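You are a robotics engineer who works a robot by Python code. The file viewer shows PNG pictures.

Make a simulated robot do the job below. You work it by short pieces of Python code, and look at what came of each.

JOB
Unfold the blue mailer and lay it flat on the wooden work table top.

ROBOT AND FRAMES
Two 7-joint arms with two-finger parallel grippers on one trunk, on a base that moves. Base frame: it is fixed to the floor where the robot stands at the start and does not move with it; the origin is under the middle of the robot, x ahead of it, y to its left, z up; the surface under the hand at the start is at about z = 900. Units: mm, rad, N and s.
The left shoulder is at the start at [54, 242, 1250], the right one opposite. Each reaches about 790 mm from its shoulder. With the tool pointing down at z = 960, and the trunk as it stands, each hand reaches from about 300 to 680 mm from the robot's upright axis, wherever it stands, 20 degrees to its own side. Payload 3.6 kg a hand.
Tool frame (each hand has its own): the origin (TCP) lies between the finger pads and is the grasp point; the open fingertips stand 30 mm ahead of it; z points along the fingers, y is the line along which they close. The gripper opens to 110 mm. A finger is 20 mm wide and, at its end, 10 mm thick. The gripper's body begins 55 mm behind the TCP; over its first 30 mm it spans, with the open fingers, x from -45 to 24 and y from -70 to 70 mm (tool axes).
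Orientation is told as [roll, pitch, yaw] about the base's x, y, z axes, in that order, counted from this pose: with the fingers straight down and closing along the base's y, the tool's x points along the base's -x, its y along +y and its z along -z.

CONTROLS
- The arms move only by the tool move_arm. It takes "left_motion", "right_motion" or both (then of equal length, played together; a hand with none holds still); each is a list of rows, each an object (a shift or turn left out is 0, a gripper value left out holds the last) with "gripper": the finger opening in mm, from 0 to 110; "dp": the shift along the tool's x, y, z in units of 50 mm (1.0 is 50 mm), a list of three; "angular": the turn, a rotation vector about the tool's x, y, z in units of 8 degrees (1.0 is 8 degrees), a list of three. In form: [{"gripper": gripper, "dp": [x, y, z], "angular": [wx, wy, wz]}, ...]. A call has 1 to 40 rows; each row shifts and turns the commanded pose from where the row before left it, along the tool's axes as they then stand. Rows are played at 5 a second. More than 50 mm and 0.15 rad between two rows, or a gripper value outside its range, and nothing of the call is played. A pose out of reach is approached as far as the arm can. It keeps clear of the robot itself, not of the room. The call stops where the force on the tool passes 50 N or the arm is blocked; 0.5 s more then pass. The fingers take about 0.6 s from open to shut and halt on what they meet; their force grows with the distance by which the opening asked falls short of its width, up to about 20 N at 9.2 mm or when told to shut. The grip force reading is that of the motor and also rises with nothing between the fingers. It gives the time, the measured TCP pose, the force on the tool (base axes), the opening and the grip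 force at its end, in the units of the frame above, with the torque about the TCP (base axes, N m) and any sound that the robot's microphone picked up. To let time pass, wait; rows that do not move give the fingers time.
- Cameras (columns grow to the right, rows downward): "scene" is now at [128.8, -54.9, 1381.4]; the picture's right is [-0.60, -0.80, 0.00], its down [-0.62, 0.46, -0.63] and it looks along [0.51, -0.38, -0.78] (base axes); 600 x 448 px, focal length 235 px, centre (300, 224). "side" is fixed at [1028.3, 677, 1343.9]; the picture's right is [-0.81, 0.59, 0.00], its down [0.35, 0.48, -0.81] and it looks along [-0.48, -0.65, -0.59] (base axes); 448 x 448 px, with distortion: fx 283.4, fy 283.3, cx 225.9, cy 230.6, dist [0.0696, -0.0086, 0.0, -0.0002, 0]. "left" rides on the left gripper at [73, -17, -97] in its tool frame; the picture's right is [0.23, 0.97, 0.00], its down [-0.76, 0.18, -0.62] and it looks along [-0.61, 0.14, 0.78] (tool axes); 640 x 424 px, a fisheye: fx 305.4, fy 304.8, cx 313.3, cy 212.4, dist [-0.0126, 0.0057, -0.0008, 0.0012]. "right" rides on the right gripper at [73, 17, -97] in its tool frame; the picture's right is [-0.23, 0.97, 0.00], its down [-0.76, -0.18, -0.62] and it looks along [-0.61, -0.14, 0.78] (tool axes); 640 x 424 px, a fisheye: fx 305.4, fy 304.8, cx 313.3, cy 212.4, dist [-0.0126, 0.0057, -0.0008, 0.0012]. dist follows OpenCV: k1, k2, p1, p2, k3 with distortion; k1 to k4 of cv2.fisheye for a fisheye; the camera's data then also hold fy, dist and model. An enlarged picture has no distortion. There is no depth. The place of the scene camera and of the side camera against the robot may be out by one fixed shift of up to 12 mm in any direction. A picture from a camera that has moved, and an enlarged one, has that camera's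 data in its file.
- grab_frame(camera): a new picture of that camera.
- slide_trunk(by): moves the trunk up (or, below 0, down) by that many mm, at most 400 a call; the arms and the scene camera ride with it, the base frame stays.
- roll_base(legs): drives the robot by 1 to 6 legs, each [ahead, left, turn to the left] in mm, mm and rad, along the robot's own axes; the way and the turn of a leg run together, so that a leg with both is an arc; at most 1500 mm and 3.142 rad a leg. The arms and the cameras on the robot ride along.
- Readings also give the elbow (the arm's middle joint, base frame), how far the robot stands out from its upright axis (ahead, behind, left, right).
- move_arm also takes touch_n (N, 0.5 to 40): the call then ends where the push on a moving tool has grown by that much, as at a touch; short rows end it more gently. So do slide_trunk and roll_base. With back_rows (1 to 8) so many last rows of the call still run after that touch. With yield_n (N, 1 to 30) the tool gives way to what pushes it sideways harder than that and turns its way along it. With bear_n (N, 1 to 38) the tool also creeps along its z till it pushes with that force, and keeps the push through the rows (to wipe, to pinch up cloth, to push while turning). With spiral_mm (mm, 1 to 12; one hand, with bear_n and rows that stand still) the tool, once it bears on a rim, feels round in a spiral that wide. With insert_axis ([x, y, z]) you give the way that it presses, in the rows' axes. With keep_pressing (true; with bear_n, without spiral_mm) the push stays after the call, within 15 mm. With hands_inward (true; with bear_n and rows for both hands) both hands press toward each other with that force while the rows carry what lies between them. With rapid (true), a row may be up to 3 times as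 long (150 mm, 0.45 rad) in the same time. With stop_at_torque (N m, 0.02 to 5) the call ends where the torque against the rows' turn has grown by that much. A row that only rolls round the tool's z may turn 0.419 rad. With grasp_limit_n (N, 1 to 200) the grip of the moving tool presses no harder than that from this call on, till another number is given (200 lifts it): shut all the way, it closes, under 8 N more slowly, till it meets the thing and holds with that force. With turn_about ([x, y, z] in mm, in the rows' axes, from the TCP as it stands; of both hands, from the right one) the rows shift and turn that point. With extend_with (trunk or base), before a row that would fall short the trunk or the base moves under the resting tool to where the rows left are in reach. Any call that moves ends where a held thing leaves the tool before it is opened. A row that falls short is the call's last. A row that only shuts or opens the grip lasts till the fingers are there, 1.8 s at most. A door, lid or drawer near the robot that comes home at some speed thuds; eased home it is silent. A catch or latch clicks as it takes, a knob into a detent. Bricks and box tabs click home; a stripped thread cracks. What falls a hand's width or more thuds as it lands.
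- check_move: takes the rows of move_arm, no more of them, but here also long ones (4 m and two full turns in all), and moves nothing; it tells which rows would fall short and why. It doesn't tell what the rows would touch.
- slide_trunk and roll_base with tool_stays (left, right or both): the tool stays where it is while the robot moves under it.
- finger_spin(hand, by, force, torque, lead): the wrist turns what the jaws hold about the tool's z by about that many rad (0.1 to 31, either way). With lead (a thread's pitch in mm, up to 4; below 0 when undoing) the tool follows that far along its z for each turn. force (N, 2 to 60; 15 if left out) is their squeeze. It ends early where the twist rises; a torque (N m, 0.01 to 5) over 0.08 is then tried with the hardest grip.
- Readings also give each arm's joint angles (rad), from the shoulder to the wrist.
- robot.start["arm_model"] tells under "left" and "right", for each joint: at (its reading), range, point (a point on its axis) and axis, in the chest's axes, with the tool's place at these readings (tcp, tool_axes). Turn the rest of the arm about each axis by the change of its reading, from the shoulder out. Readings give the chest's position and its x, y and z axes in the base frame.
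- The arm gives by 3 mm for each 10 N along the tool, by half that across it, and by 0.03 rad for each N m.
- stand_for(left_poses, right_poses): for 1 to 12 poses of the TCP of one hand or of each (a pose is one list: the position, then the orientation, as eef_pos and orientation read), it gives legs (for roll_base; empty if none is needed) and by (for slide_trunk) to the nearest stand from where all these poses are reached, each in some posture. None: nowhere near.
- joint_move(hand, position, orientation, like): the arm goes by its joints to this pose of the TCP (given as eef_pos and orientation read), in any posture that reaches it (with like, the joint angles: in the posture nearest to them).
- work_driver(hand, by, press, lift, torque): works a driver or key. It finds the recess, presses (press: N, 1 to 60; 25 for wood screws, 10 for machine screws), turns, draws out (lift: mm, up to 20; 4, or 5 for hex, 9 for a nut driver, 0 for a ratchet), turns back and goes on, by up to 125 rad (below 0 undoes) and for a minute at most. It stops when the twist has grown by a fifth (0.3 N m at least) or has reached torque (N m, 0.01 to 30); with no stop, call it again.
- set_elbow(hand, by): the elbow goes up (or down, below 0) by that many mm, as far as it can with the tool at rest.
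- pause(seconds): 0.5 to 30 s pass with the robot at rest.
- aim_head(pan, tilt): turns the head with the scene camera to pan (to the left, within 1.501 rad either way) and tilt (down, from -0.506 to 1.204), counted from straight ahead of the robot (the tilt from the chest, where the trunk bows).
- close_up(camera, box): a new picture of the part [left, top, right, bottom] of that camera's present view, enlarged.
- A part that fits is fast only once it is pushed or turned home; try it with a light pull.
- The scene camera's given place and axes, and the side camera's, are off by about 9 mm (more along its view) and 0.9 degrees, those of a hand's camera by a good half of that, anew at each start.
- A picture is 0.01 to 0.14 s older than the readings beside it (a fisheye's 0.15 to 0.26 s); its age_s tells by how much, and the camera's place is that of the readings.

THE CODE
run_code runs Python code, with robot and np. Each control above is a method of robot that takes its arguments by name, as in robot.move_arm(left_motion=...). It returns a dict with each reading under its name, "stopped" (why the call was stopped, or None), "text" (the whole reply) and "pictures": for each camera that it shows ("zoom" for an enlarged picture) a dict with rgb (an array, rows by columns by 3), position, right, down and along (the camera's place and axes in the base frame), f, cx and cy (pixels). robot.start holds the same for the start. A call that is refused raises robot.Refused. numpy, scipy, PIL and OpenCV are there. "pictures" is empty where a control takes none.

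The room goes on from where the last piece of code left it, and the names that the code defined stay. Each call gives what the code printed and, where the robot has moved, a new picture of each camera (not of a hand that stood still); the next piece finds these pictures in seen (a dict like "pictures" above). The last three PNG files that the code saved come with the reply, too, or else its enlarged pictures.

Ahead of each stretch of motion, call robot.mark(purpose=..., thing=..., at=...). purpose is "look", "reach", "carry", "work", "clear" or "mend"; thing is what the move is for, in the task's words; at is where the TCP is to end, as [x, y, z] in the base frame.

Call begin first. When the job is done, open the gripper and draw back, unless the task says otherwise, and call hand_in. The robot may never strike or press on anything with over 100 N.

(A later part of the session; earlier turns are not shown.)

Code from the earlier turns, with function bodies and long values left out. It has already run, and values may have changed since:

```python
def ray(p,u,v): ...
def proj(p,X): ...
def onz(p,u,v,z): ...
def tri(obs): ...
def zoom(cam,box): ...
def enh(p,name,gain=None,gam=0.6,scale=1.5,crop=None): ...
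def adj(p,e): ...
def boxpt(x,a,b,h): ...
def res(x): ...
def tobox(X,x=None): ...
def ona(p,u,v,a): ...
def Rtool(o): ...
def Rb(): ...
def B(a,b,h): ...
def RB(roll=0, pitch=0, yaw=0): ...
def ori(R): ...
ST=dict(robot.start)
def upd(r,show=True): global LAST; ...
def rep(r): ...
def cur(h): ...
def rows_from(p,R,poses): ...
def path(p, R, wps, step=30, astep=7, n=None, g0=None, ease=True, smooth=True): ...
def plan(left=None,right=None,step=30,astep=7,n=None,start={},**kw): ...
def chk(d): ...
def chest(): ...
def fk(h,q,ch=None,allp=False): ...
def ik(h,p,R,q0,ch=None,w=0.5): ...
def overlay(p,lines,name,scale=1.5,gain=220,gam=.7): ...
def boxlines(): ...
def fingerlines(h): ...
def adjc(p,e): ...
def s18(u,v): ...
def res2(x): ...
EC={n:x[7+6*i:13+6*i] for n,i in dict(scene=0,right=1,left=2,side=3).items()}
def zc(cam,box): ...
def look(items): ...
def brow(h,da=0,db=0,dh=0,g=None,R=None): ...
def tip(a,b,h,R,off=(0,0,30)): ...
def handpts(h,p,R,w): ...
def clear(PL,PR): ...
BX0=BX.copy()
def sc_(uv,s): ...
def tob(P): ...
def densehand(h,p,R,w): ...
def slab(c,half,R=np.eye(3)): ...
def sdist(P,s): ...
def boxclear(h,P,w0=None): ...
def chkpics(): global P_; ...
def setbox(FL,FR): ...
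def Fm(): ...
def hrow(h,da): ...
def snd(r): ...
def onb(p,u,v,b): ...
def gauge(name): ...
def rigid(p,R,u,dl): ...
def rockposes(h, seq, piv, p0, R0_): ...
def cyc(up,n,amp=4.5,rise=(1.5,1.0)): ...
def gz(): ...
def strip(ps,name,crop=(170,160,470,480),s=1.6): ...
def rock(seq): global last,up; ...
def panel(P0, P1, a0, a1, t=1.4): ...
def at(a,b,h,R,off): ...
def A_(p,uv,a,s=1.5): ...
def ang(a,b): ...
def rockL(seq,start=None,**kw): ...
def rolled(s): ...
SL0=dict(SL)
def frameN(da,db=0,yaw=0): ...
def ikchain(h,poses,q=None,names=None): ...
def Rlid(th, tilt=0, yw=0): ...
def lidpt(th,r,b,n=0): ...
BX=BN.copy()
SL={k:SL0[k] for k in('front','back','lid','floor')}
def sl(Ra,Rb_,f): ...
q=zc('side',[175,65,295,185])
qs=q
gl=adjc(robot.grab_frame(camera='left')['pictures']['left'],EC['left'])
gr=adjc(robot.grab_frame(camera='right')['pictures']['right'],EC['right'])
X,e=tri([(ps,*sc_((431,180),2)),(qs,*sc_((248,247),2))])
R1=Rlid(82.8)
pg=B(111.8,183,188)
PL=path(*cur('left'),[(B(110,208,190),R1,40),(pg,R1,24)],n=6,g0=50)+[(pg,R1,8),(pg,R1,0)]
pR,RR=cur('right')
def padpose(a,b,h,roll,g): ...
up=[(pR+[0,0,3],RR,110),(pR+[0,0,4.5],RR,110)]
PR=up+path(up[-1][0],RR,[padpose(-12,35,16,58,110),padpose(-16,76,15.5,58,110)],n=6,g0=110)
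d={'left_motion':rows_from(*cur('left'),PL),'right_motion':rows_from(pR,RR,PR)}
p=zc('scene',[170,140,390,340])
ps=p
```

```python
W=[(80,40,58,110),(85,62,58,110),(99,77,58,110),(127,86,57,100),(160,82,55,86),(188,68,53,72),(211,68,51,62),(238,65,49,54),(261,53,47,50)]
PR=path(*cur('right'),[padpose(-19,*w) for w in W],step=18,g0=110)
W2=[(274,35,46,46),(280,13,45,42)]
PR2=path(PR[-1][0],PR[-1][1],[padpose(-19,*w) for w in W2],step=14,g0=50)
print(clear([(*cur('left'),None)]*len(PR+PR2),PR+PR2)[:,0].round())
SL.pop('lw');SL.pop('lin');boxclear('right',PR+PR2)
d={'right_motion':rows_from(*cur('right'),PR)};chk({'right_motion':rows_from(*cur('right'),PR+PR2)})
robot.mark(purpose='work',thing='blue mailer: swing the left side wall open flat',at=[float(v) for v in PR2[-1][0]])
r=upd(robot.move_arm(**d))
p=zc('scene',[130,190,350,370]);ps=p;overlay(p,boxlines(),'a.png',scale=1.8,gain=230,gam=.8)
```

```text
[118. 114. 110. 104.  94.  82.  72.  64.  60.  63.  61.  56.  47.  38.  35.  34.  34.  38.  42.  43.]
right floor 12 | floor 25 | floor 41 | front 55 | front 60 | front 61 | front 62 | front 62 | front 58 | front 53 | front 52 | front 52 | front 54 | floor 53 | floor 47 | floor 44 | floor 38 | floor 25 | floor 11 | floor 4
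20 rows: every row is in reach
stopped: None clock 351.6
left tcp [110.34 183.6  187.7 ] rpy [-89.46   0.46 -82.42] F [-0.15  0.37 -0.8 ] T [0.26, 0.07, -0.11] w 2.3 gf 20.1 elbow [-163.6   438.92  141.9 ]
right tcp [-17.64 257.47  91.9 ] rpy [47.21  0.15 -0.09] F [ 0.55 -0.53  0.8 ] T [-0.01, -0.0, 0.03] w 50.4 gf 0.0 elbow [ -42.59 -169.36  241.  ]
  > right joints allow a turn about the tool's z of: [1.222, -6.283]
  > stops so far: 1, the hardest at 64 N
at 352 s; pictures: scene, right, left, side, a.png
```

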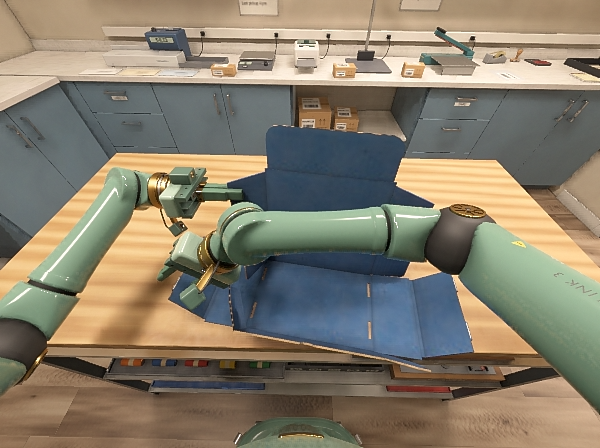

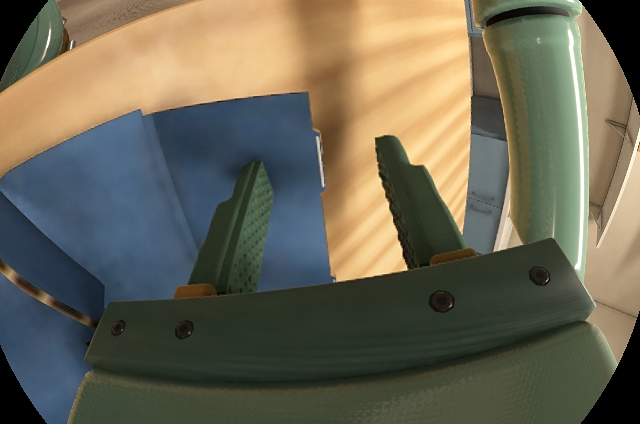

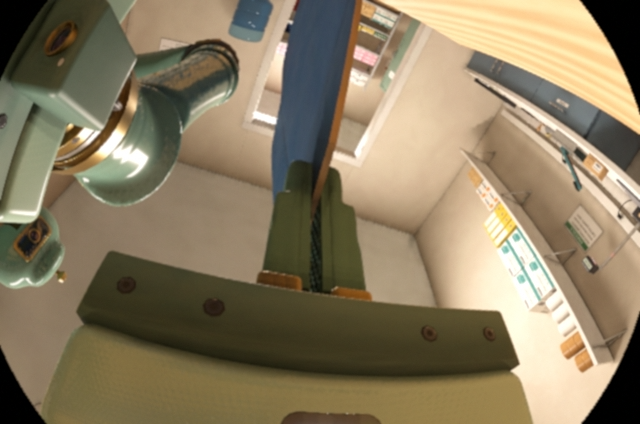

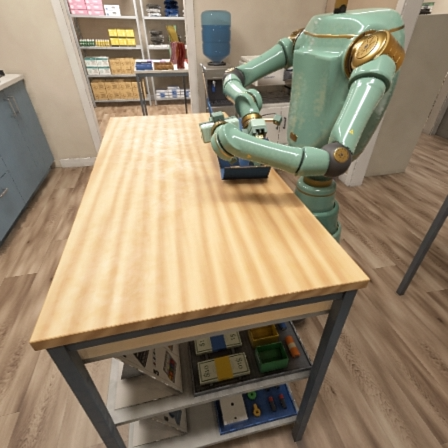

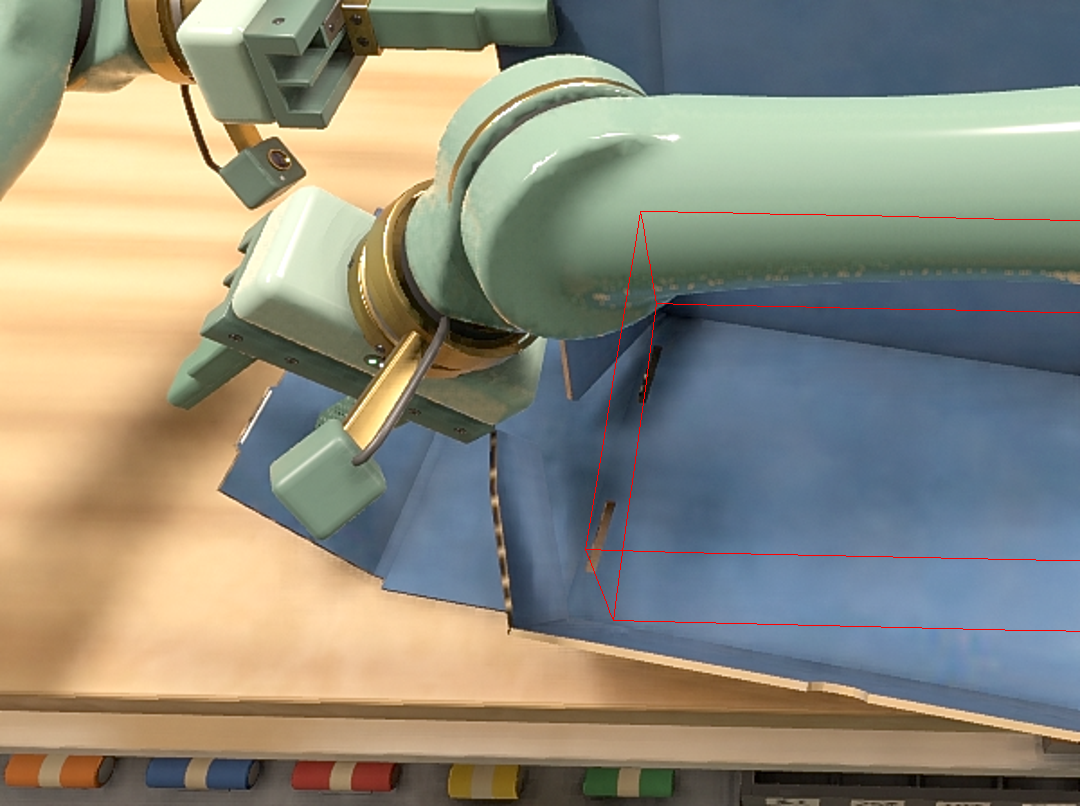

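```python
p=zc('scene',[215,240,485,385]);ps=p;enh(p,'a.png',scale=2,gain=200,gam=.8)
p=zc('right',[110,85,190,150]);pz=p;enh(p,'b.png',scale=1.4,gain=255,gam=1)
p=zc('scene',[190,308,220,330]);pz2=p;enh(p,'c.png',scale=1.4,gain=255,gam=1)
```

```text
at 352 s; pictures: a.png, b.png, c.png
```

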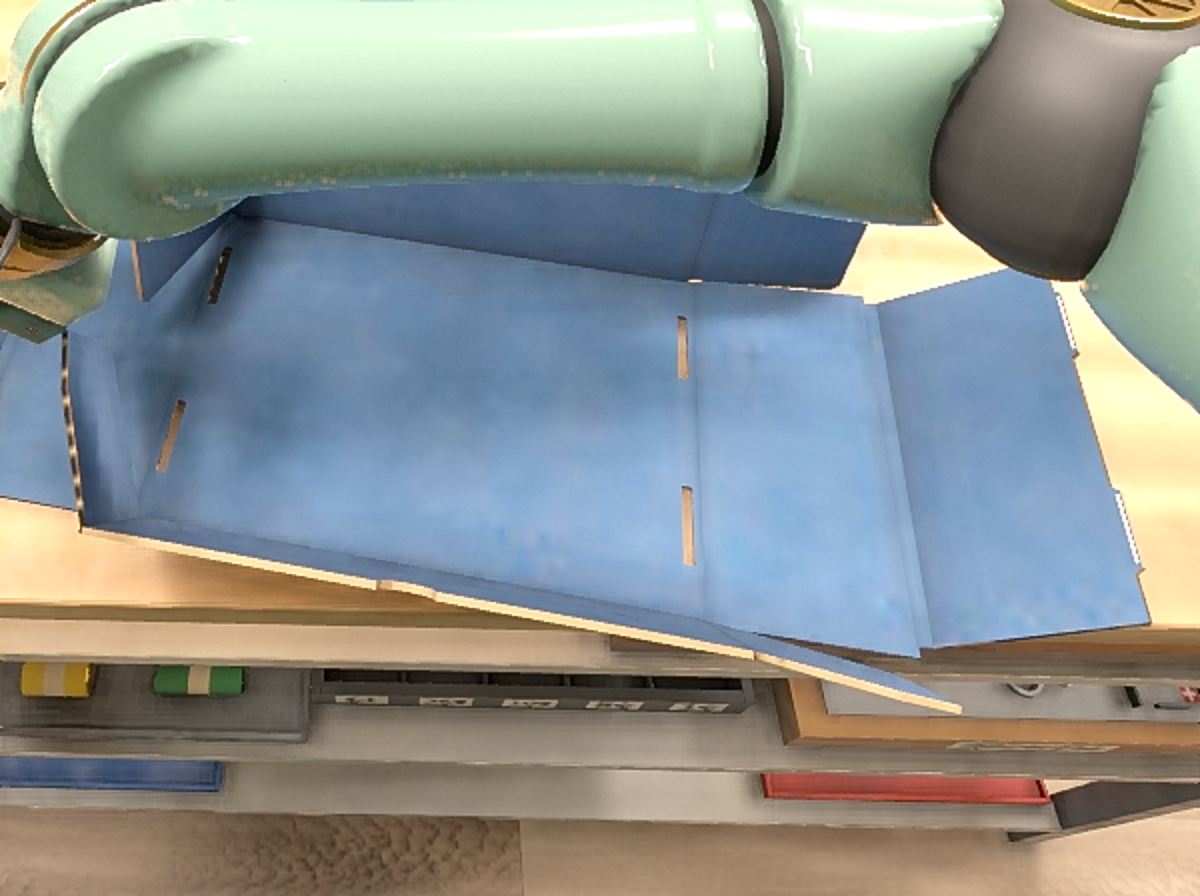

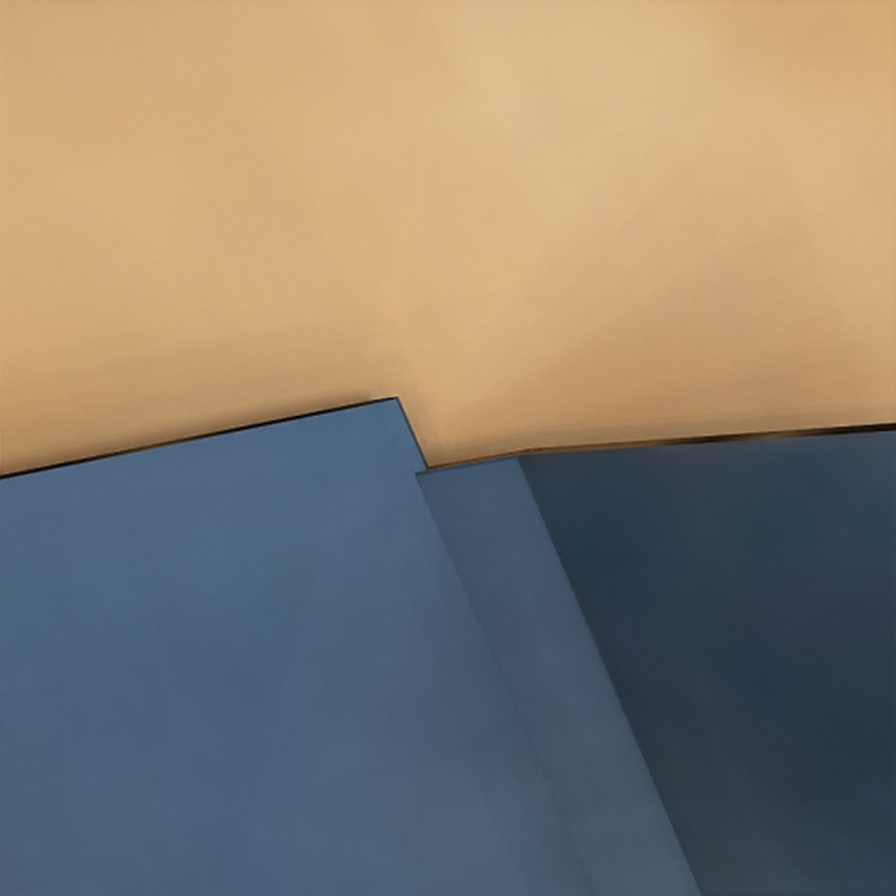

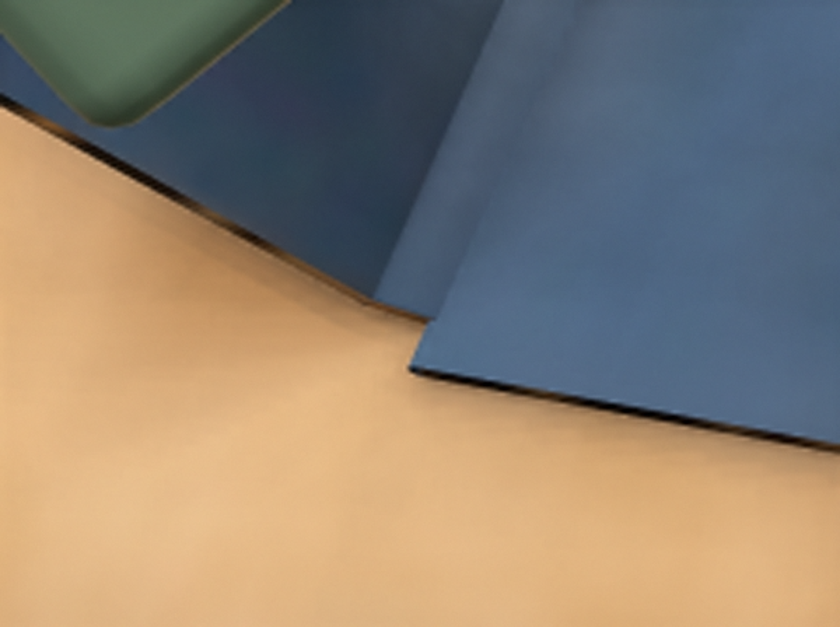

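```python
def slotpose(p,uvs,s,h=2.0,show=True):
    # uvs: back-left, front-left, back-right, front-right slot centres
    X=np.array([onz(p,*sc_(uv,s),900+h) for uv in uvs]);c=X.mean(0)
    u=(X[0]+X[1]-X[2]-X[3])[:2];yaw=np.arctan2(u[1],u[0])-np.pi/2
    BX[:2]=c[:2];BX[2]=yaw
    print('centre in start-box frame',tobox([*BX[:2],900],BX0),'yaw',np.degrees(BX[2]-BX0[2]).round(1));print(np.array([tobox(x) for x in X]).round(1))
slotpose(ps,[(220,275),(171,437),(682.5,347),(688,526)],2)
def A_(p,uv,a,s=1.5): return ona(p,*sc_(uv,s),a)
e0=A_(pz2,(840,446),-83,1.4);e1=A_(pz2,(412,367),-83,1.4);print(e0,e1,ang(e0,e1))
s1=A_(pz2,(436,320),-78.5,1.4);s2=A_(pz2,(374,297),-78.5,1.4);s3=A_(pz2,(0,90),-78.5,1.4);print(s1,s2,s3,ang(s1,s2),ang(s2,s3))
print('front wall top L,R',tobox(onz(ps,*sc_((82,529),2),900+72)),tobox(onz(ps,*sc_((755,657),2),900+72)))
for nm,a,b in[('FL',-83,122),('FR',-83,-122),('FRout',-83,-208)]: print(nm,'from table edge',tobox(B(a,b,0),BX0)[0]+205.5)
upd(LAST)
```

```text
centre in start-box frame [-109.61  -15.44    0.  ] yaw -8.4
[[  43.3  118.7    2. ]
 [ -43.3  118.7    2. ]
 [  43.2 -118.6    2. ]
 [ -43.2 -118.8    2. ]]
[-83.   166.65   4.28] [-83.   206.58   4.61] (np.float64(0.5), np.float64(39.9))
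[-78.5  206.65   3.69] [-78.5  211.47   7.09] [-78.5  232.96  44.79] (np.float64(35.1), np.float64(5.9)) (np.float64(60.3), np.float64(43.4))
front wall top L,R [-107.88  123.45   72.  ] [-109.27 -124.19   72.  ]
FL from table edge 31.555523620920894
FR from table edge -3.994942910555153
FRout from table edge -16.525025376567157
stopped: None clock 351.6
left tcp [105.9  186.47 187.7 ] rpy [-89.45  -7.92 -82.33] F [-0.21  0.34 -0.8 ] T [0.25, 0.11, -0.11] w 2.3 gf 20.1 elbow [-202.31  399.15  141.9 ]
right tcp [-31.47 240.9   91.9 ] rpy [46.89  6.29  5.62] F [ 0.62 -0.44  0.8 ] T [-0.01, -0.01, 0.03] w 50.4 gf 0.0 elbow [   6.04 -185.01  241.  ]
  > right joints allow a turn about the tool's z of: [1.222, -6.283]
  > stops so far: 1, the hardest at 64 N
at 352 s; pictures: none, as the robot has not moved
```

```python
e0=A_(pz,(0,479),-83,1.4);e1=A_(pz,(397,400),-83,1.4);print(e0,e1,ang(e0,e1))
s1=A_(pz,(416,472),-78.5,1.4);s2=A_(pz,(517,457),-78.5,1.4);s3=A_(pz,(896,435),-78.5,1.4);print(s1,s2,s3,ang(s1,s2),ang(s2,s3))
for uv1,uv2 in[((397,400),(412,367)),((416,472),(436,320)),((517,457),(374,297))]:
    X,e=tri([(pz,*sc_(uv1,1.4)),(pz2,*sc_(uv2,1.4))]);print(tobox(X),e)
p=zc('scene',[215,260,275,345]);pe=p;enh(p,'a.png',scale=1.6,gain=200,gam=.8)
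q=zc('side',[195,130,285,190]);qs=q;enh(q,'b.png',scale=2,gain=255,gam=1)
p=zc('scene',[225,110,450,285]);pl_=p;enh(p,'c.png',scale=1.6,gain=200,gam=.8)
```

```text
[-83.   181.43  81.18] [-83.   191.65  82.55] (np.float64(7.6), np.float64(10.3))
[-78.5  196.09  60.72] [-78.5  199.17  63.27] [-78.5  206.84  81.49] (np.float64(39.6), np.float64(4.0)) (np.float64(67.2), np.float64(19.8))
[-75.54 215.3  -17.88] [1.66 1.66]
[-71.32 214.21 -16.3 ] [1.86 1.86]
[-70.69 220.55 -15.67] [1.7 1.7]
at 352 s; pictures: a.png, b.png, c.png
```

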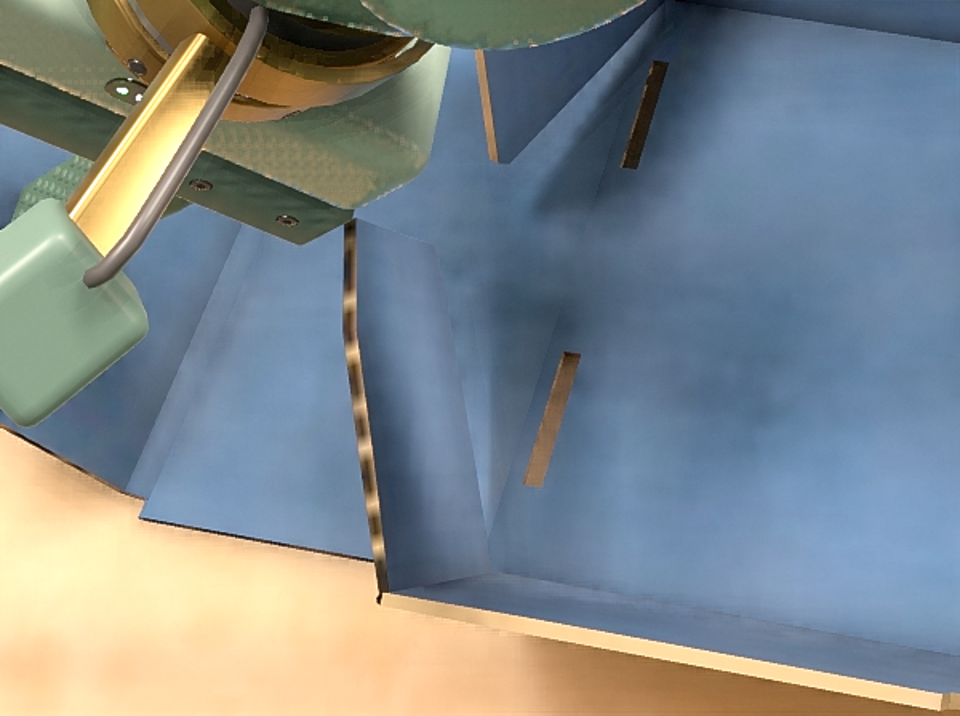

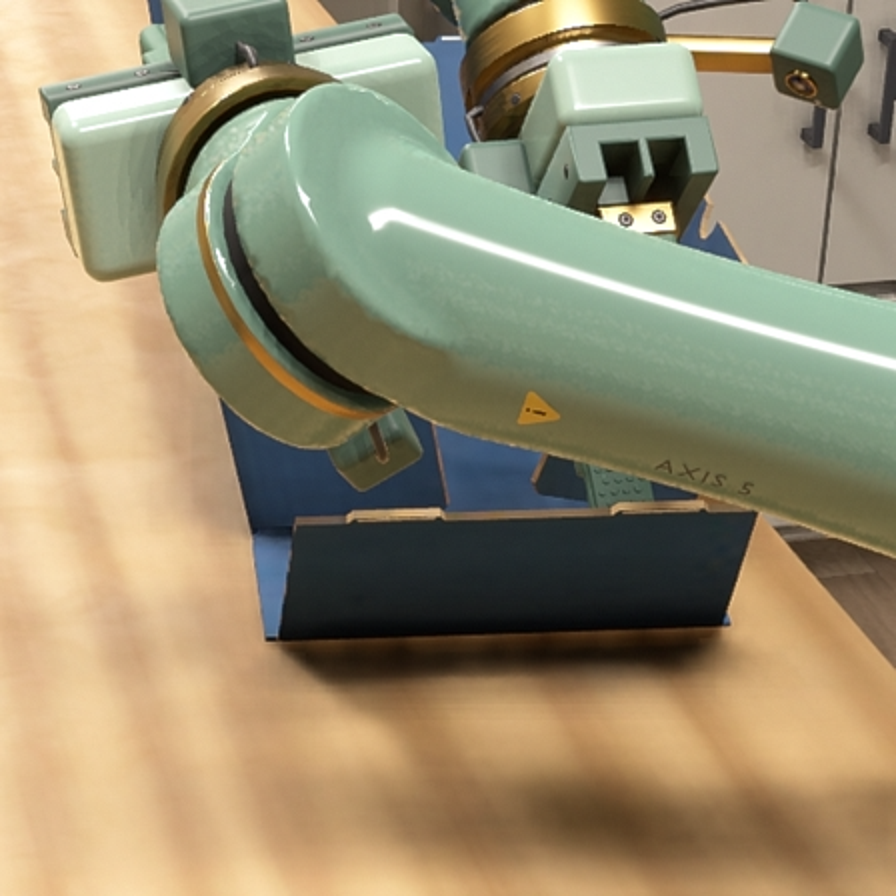

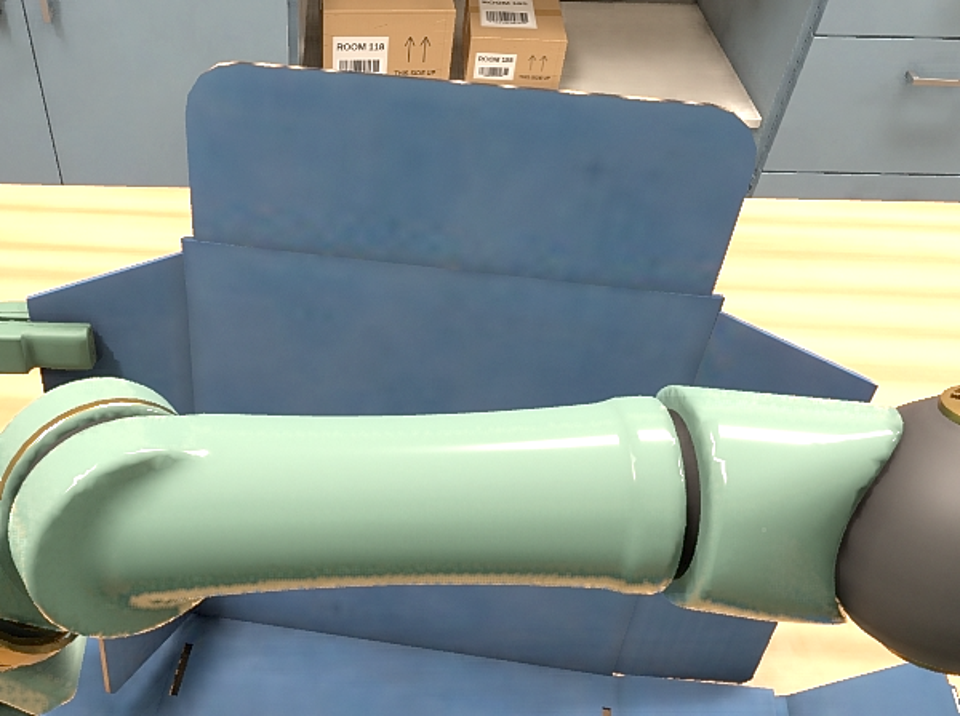

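```python
def apanel(P0,P1,b0,b1,t=1.4):
    P0=np.array(P0,float);P1=np.array(P1,float);v=P1-P0;L=np.linalg.norm(v);v/=L
    R=np.array([[v[0],0,-v[1]],[0,1,0],[v[1],0,v[0]]]);m=(P0+P1)/2
    return slab((m[0],(b0+b1)/2,m[1]),(L/2,(b1-b0)/2,t),R)
SL={'floor':SL0['floor'],'front':apanel((-82,2),(-109,75),-198,123),'back':apanel((82,2),(102,82),-198,123),'lid':apanel((102,82),(131,320),-192,125),'flap':apanel((98,115),(109,210),120,188),
    'lin':panel((210,14),(267,76),-79,79)}
pR,RR=cur('right');print('pad tip',tobox(pR+RR@np.array([0,-25,30.])))
print('back ear lower tip',tobox(onz(pe,*sc_((500,162),1.6),900+30)),'front ear tips',tobox(onz(pe,*sc_((350,220),1.6),900+82)),tobox(onz(pe,*sc_((432,245),1.6),900+38)))
q0=np.array(ST['right_joint angles']);res=[]
for ro in(10,20,30,40):
  for pt in(-35,-45):
    for yw in(-40,-20,0,20,40):
        R=RB(roll=ro,pitch=pt,yaw=yw);p=tip(116,182,50,R)
        c=clear([(*cur('left'),None)],[(p,R,3)])[0,0];X=tob(densehand('right',p,R,3));dd={k:sdist(X,s).min() for k,s in SL.items()};k=min(dd,key=dd.get)
        q,e,mg=ik('right',p,R,q0);res.append((min(c,dd[k]),ro,pt,yw,round(c),k,round(dd[k]),round(e,1),round(mg,2)))
for x in sorted(res,reverse=True)[:14]:print(x[1:])
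```

```text
pad tip [-32.32 245.86  53.17]
back ear lower tip [  8.57 143.76  30.  ] front ear tips [-36.39 154.88  82.  ] [-19.58 150.39  38.  ]
(10, -45, 0, 11, 'flap', 11, np.float64(0.0), np.float64(0.16))
(20, -45, 0, 29, 'flap', 10, np.float64(0.0), np.float64(0.28))
(30, -45, 0, 36, 'flap', 9, np.float64(0.0), np.float64(0.37))
(10, -45, -20, 14, 'flap', 9, np.float64(0.0), np.float64(0.11))
(10, -45, 20, 22, 'flap', 9, np.float64(0.0), np.float64(0.14))
(40, -45, 0, 35, 'flap', 9, np.float64(0.0), np.float64(0.41))
(20, -45, -20, 22, 'flap', 9, np.float64(0.0), np.float64(0.13))
(20, -45, 20, 25, 'flap', 9, np.float64(0.0), np.float64(0.26))
(30, -45, -20, 24, 'flap', 8, np.float64(0.0), np.float64(0.17))
(30, -45, 40, 40, 'flap', 8, np.float64(0.0), np.float64(0.33))
(30, -45, 20, 40, 'flap', 8, np.float64(0.0), np.float64(0.36))
(10, -45, -40, 10, 'flap', 8, np.float64(0.0), np.float64(0.01))
(40, -45, -20, 30, 'flap', 7, np.float64(0.0), np.float64(0.2))
(40, -45, 20, 45, 'flap', 7, np.float64(0.0), np.float64(0.44))
at 352 s; pictures: none, as the robot has not moved
```

```python
def tp(a,b,h,ro=0,pt=0,yw=0,g=3): R=RB(roll=ro,pitch=pt,yaw=yw);return (tip(a,b,h,R),R,g)
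pR,RR=cur('right')
def keep(a,b,h,g): return (at(a,b,h,RR,np.array([0,-g/2,30.])),RR,g)
P1=path(pR,RR,[keep(-32,264,40,46),keep(-32,275,22,42),keep(-32,277,12.5,40)],n=4,g0=50,ease=False)
P1+=[P1[-1]]
W=[(-28,262,72,42,0,4,22),(-16,205,100,37,0,6,6),(-4,150,100,33,0,8,3),(8,112,72,30,-3,10,3),(26,108,52,30,-10,12,3),(44,128,50,30,-18,14,3),(54,156,50,30,-26,16,3),(70,175,50,30,-34,18,3),(92,183,50,30,-41,20,3),(114,182,50,30,-45,20,3)]
P2=path(P1[-1][0],RR,[tp(*w) for w in W],step=20,g0=40)
PR=P1+P2
SL['lfear']=slab((-60,142,55),(42,20,40));SL['lbear']=slab((52,135,45),(42,12,42))
boxclear('right',PR);print(clear([(*cur('left'),None)]*len(PR),PR)[:,0].round())
S2=dict(SL);[SL.pop(k) for k in('lin','lbear','floor')];boxclear('right',PR);SL=S2
d={'right_motion':rows_from(pR,RR,PR)};chk(d)
```

```text
right lfear -6 | lfear -8 | lfear -12 | lfear -11 | lfear -11 | lfear -13 | lfear -8 | lfear -4 | lfear -0 | lfear 13 | lfear 25 | lfear 22 | lfear 15 | lfear 1 | lfear 3 | lbear 6 | lbear 0 | lbear -1 | lbear 5 | lbear -1 | lbear -12 | lbear -12 | lbear -12 | lbear -9 | lfear -18 | lfear -17 | lfear -17
[31. 32. 36. 37. 37. 37. 34. 30. 30. 30. 40. 44. 51. 62. 66. 70. 77. 84. 87. 82. 71. 63. 56. 45. 39. 37. 39.]
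right lfear -6 | lfear -8 | lfear -12 | lfear -11 | lfear -11 | lfear -13 | lfear -8 | lfear -4 | lfear -0 | lfear 13 | lfear 25 | lfear 22 | lfear 15 | lfear 1 | lfear 3 | lfear 7 | lfear 9 | lfear 14 | lfear 26 | lfear 32 | lfear 29 | lfear 20 | lfear 7 | lfear -7 | lfear -18 | lfear -17 | lfear -17
27 rows: every row is in reach
at 352 s; pictures: scene, side
```

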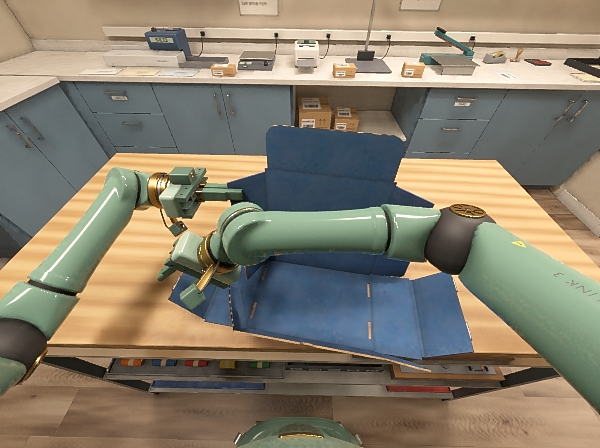

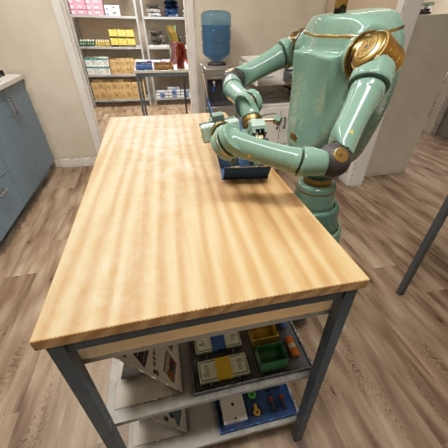

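```python
def earslab(sa,sb,lean,th,L=76,H=76):
    # sa: -1 front, +1 back; sb: +1 left; lean outward; th fold angle
    l=np.radians(lean);t=np.radians(th);hv=np.array([sa*np.sin(l),0,np.cos(l)]);nin=np.array([-sa*np.cos(l),0,np.sin(l)])
    u=np.sin(t)*nin+np.cos(t)*np.array([0,sb,0]);o=np.array([sa*82,sb*122,2.])
    return slab(o+u*L/2+hv*(H/2+2),(L/2,1.4,H/2),np.array([u,np.cross(hv,u),hv]).T)
SL['lfear']=earslab(-1,1,20,66);SL['lbear']=earslab(1,1,13,72)
pR,RR=cur('right')
def lowc(a,b,h,ro,g,yw=4):
    R=RB(roll=ro,yaw=yw);return (at(a,b,h,R,np.array([0,-g/2-10,30.])),R,g)
print('lower corner now',tobox(pR+RR@np.array([0,-35,30.])))
P1=path(pR,RR,[lowc(-35,257,40,39,40),lowc(-37,270,23,31,28),lowc(-38,274,4.5,26,18)],n=5,g0=50,ease=False);P1+=[P1[-1]]
W=[(-36,250,68,24,0,2,8),(-26,195,104,20,0,0,3),(-22,140,108,16,0,0,3),(-30,108,85,14,0,0,3),(-44,112,62,13,0,0,3),(-58,146,58,12,0,0,3),(-76,171,54,12,0,0,3),(-98,182,50,12,0,0,3),(-116,182,44,12,0,0,3)]
P2=path(P1[-1][0],P1[-1][1],[tp(*w) for w in W],step=20,g0=18)
PR=P1+P2
S2=dict(SL);[SL.pop(k) for k in('lin','floor')];boxclear('right',PR);SL=S2
print(clear([(*cur('left'),None)]*len(PR),PR)[:,0].round())
d={'right_motion':rows_from(pR,RR,PR)};chk(d)
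```

```text
lower corner now [-31.35 239.13  45.84]
right lfear 3 | lfear 13 | lfear 20 | lfear 25 | lfear 26 | lfear 26 | lfear 25 | lfear 25 | lfear 23 | lfear 20 | lfear 28 | lfear 43 | lfear 39 | lfear 33 | lfear 20 | lfear 12 | lfear 15 | lfear 18 | lfear 28 | lfear 26 | lfear 16 | lfear -0 | lfear -1 | lfear -1 | lfear 6 | lfear 20 | lfear 27 | lfear 29
[ 29.  32.  29.  32.  37.  37.  37.  31.  29.  28.  27.  27.  36.  41.  44.  52.  64.  78.  92.  96.  96.  88.  83.  85.  92. 102. 113. 120.]
28 rows: every row is in reach
at 352 s; pictures: scene, side
```

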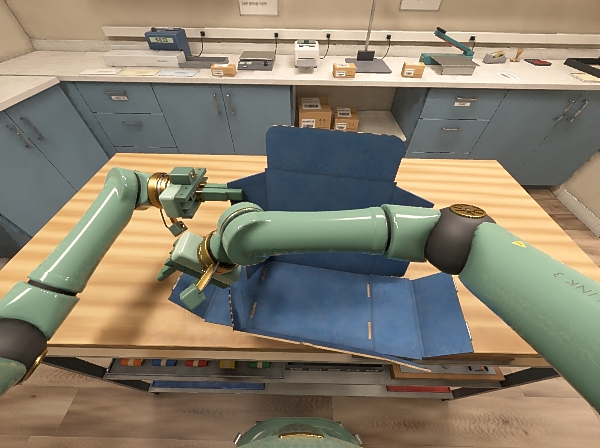

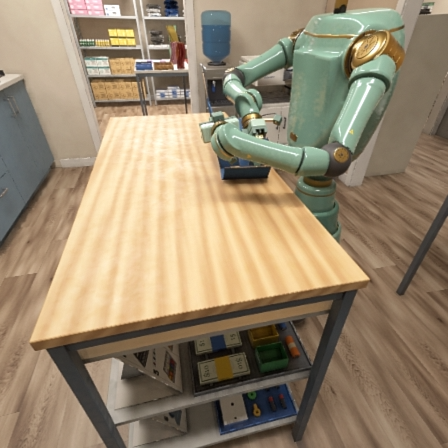

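```python
robot.mark(purpose='work',thing='blue mailer: press the left inner wall down, swing the front left ear open flat',at=[float(v) for v in PR[-1][0]])
r=upd(robot.move_arm(**d))
p=zc('scene',[150,200,490,400]);ps=p;overlay(p,boxlines()[1:2],'a.png',scale=2,gain=200,gam=.8)
q=zc('side',[195,120,295,200]);qs=q;enh(q,'b.png',scale=2,gain=255,gam=1)
```

```text
stopped: None clock 357.6
left tcp [105.85 186.55 187.8 ] rpy [-89.64  -7.99 -82.01] F [-1.61  1.13  0.6 ] T [0.12, 0.27, -0.14] w 2.3 gf 19.7 elbow [-200.22  400.52  139.7 ]
right tcp [-117.25  176.51   69.9 ] rpy [11.75 -0.47 -0.01] F [ 0.86 -0.65  0.3 ] T [-0.02, -0.07, 0.02] w 3.9 gf 0.1 elbow [   1.62 -115.65  321.  ]
  > right joints allow a turn about the tool's z of: [0.524, -5.585]
  > stops so far: 1, the hardest at 64 N
at 358 s; pictures: scene, right, side, a.png, b.png
```

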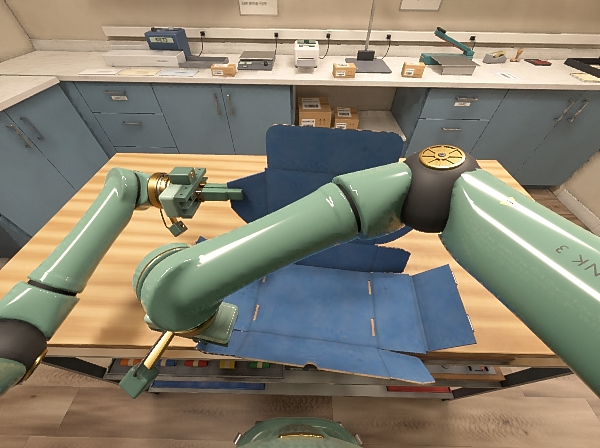

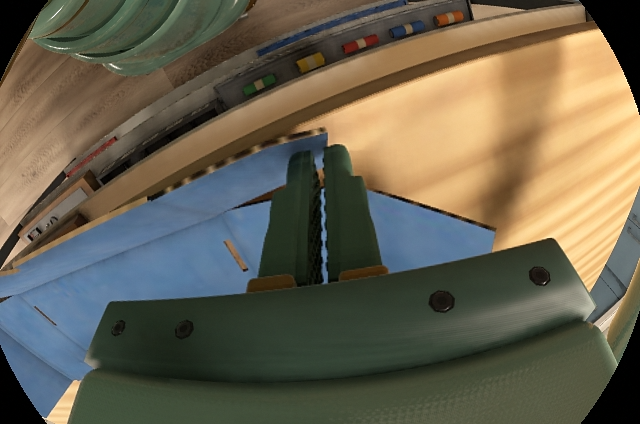

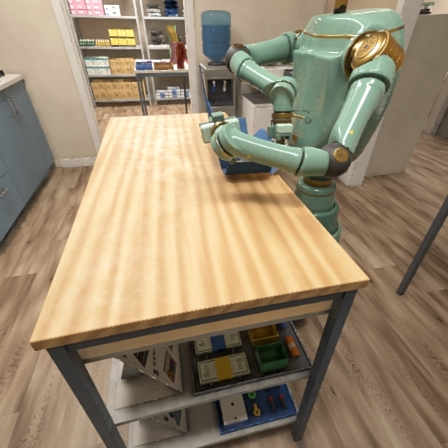

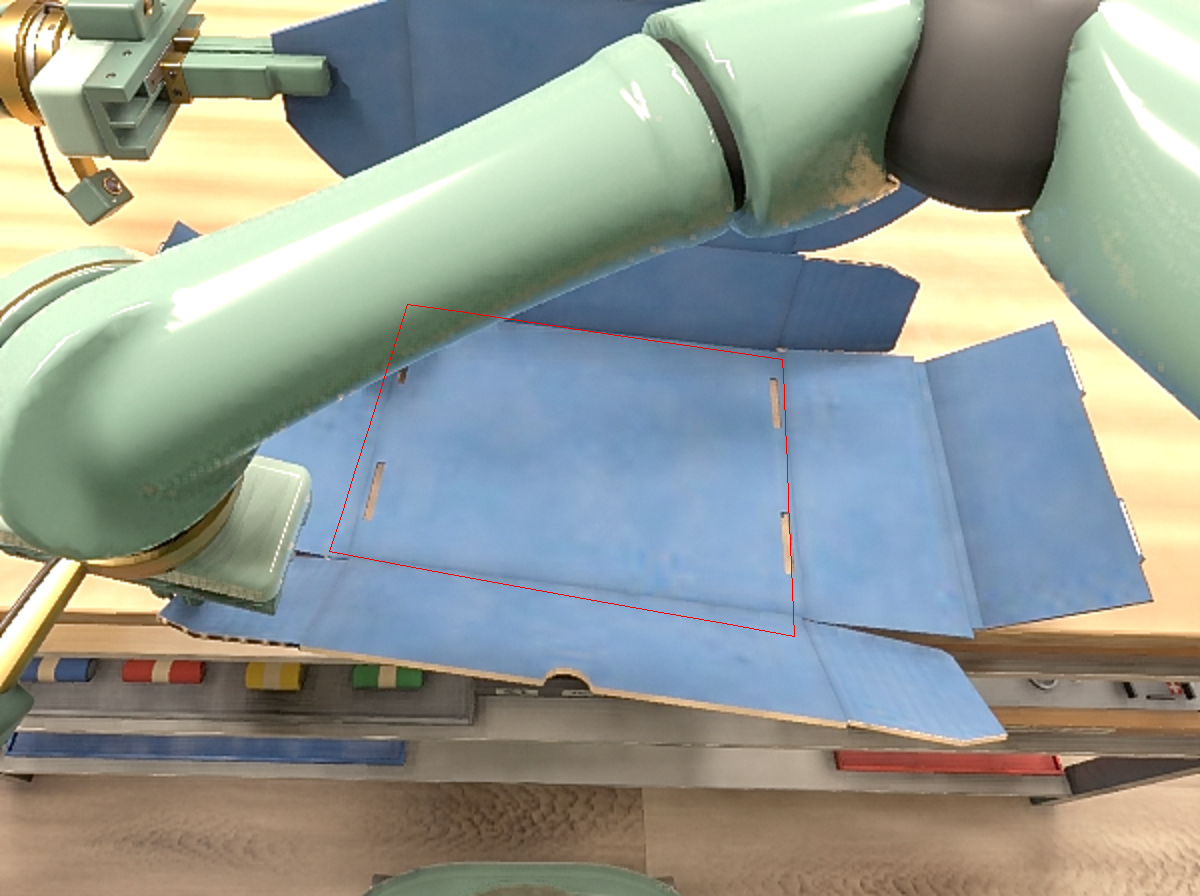

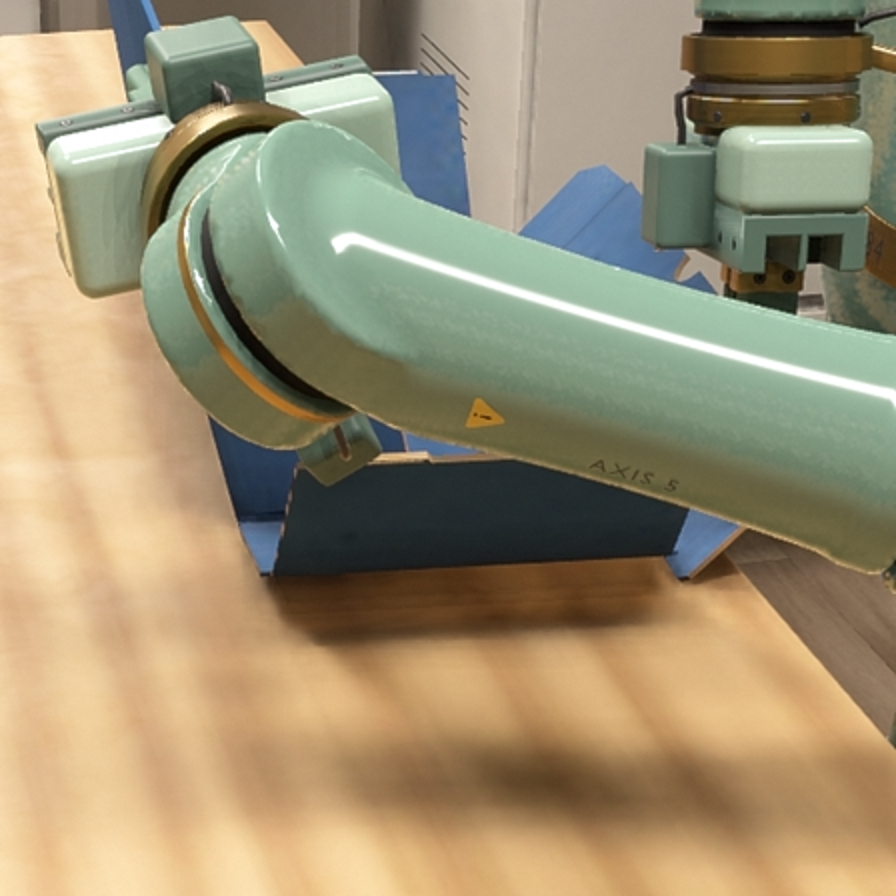

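```python
SLOT={'BL':(43.3,118.7),'FL':(-43.3,118.7),'BR':(43.3,-118.7),'FR':(-43.3,-118.7)}
def slotfit(p,uvs,s,h=2.0,apply=True):
    X=np.array([onz(p,*sc_(uv,s),900+h)[:2] for uv in uvs.values()]);M=np.array([SLOT[k] for k in uvs])
    x=X-X.mean(0);m=M-M.mean(0);yaw=np.arctan2((m[:,0]*x[:,1]-m[:,1]*x[:,0]).sum(),(m*x).sum())
    Q=np.array([[np.cos(yaw),-np.sin(yaw)],[np.sin(yaw),np.cos(yaw)]]);c=X.mean(0)-Q@M.mean(0)
    print('resid',(X-(c+M@Q.T)).round(1).tolist())
    if apply: BX[:2]=c;BX[2]=yaw
    print('centre in start-box frame',tobox([*c,900],BX0),'yaw',np.degrees(yaw-BX0[2]).round(1))
slotfit(ps,{'FL':(375,491),'BR':(775,403),'FR':(786,543)},2)
rep(LAST)
gr=adjc(robot.grab_frame(camera='right')['pictures']['right'],EC['right'])
for nm,u1,u2 in[('ear hinge top',(150,201),(300,649)),('ear tip top',(327,131),(160,619)),('ear chamfer',(270,145),(200,638))]:
    X,e=tri([(gr,*u1),(ps,*sc_(u2,2))]);print(nm,tobox(X),e)
print('wall top R',onb(ps,*sc_((849,724),2),-122),'L',onb(ps,*sc_((300,649),2),122))
X,e=tri([(ps,*sc_((1053,322),2)),(qs,*sc_((280,80),2))]);print(tobox(X),e)
print('right inner tips',ona(ps,*sc_((1053,322),2),79),ona(ps,*sc_((1151,600),2),-79))
```

```text
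resid [[-0.2, -0.6], [-0.2, 0.4], [0.4, 0.2]]
centre in start-box frame [-108.45  -19.94    0.  ] yaw -5.9
stopped: None clock 357.6
left tcp [112.28 186.11 187.8 ] rpy [-89.64  -5.49 -82.02] F [-1.56  1.2   0.6 ] T [0.13, 0.26, -0.14] w 2.3 gf 19.7 elbow [-184.15  413.24  139.7 ]
right tcp [-111.04  185.82   69.9 ] rpy [11.71 -0.98 -2.47] F [ 0.83 -0.69  0.3 ] T [-0.02, -0.07, 0.02] w 3.9 gf 0.1 elbow [  -5.05 -111.25  321.  ]
  > right joints allow a turn about the tool's z of: [0.524, -5.585]
  > stops so far: 1, the hardest at 64 N
ear hinge top [-136.68  121.83   60.92] [2.76 2.76]
ear tip top [-131.    196.22   47.93] [2.32 2.32]
ear chamfer [-135.98  172.94   51.47] [3.28 3.28]
wall top R [-139.09 -122.     66.29] L [-138.55  122.     56.6 ]
[  36.12 -233.88   97.19] [19.88 19.88]
right inner tips [  79.   -266.27   69.87] [ -79.   -254.77   88.38]
at 358 s; pictures: none, as the robot has not moved
```

```python
pR,RR=cur('right')
W=[(-100,189,27),(-95,187,16),(-99,186,13),(-104,186,12)]
PR=path(pR,RR,[(tip(*w,RR),RR,None) for w in W],n=7,ease=False)
d={'right_motion':rows_from(pR,RR,PR)};chk(d)
robot.mark(purpose='work',thing='blue mailer: bend the front left ear past flat',at=[float(v) for v in PR[-1][0]])
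r=upd(robot.move_arm(**d))
p=zc('scene',[150,200,490,400]);ps=p;overlay(p,boxlines()[1:2],'a.png',scale=2,gain=200,gam=.8)
q=zc('side',[225,135,295,200]);qs=q;enh(q,'b.png',scale=1.6,gain=255,gam=1)
```

```text
7 rows: every row is in reach
stopped: None clock 359.4
left tcp [112.2  186.06 187.8 ] rpy [-89.89  -5.5  -81.98] F [-2.03  1.85 -0.2 ] T [-0.09, 0.31, -0.16] w 2.3 gf 19.8 elbow [-184.15  413.24  139.7 ]
right tcp [-102.2   178.56   44.4 ] rpy [11.83 -0.95 -2.59] F [ 3.27 -1.41  2.5 ] T [-0.02, -0.09, 0.01] w 4.0 gf 0.0 elbow [  -1.41 -121.91  303.6 ]
  > right joints allow a turn about the tool's z of: [0.524, -5.411]
  > stops so far: 1, the hardest at 64 N
at 359 s; pictures: scene, right, side, a.png, b.png
```

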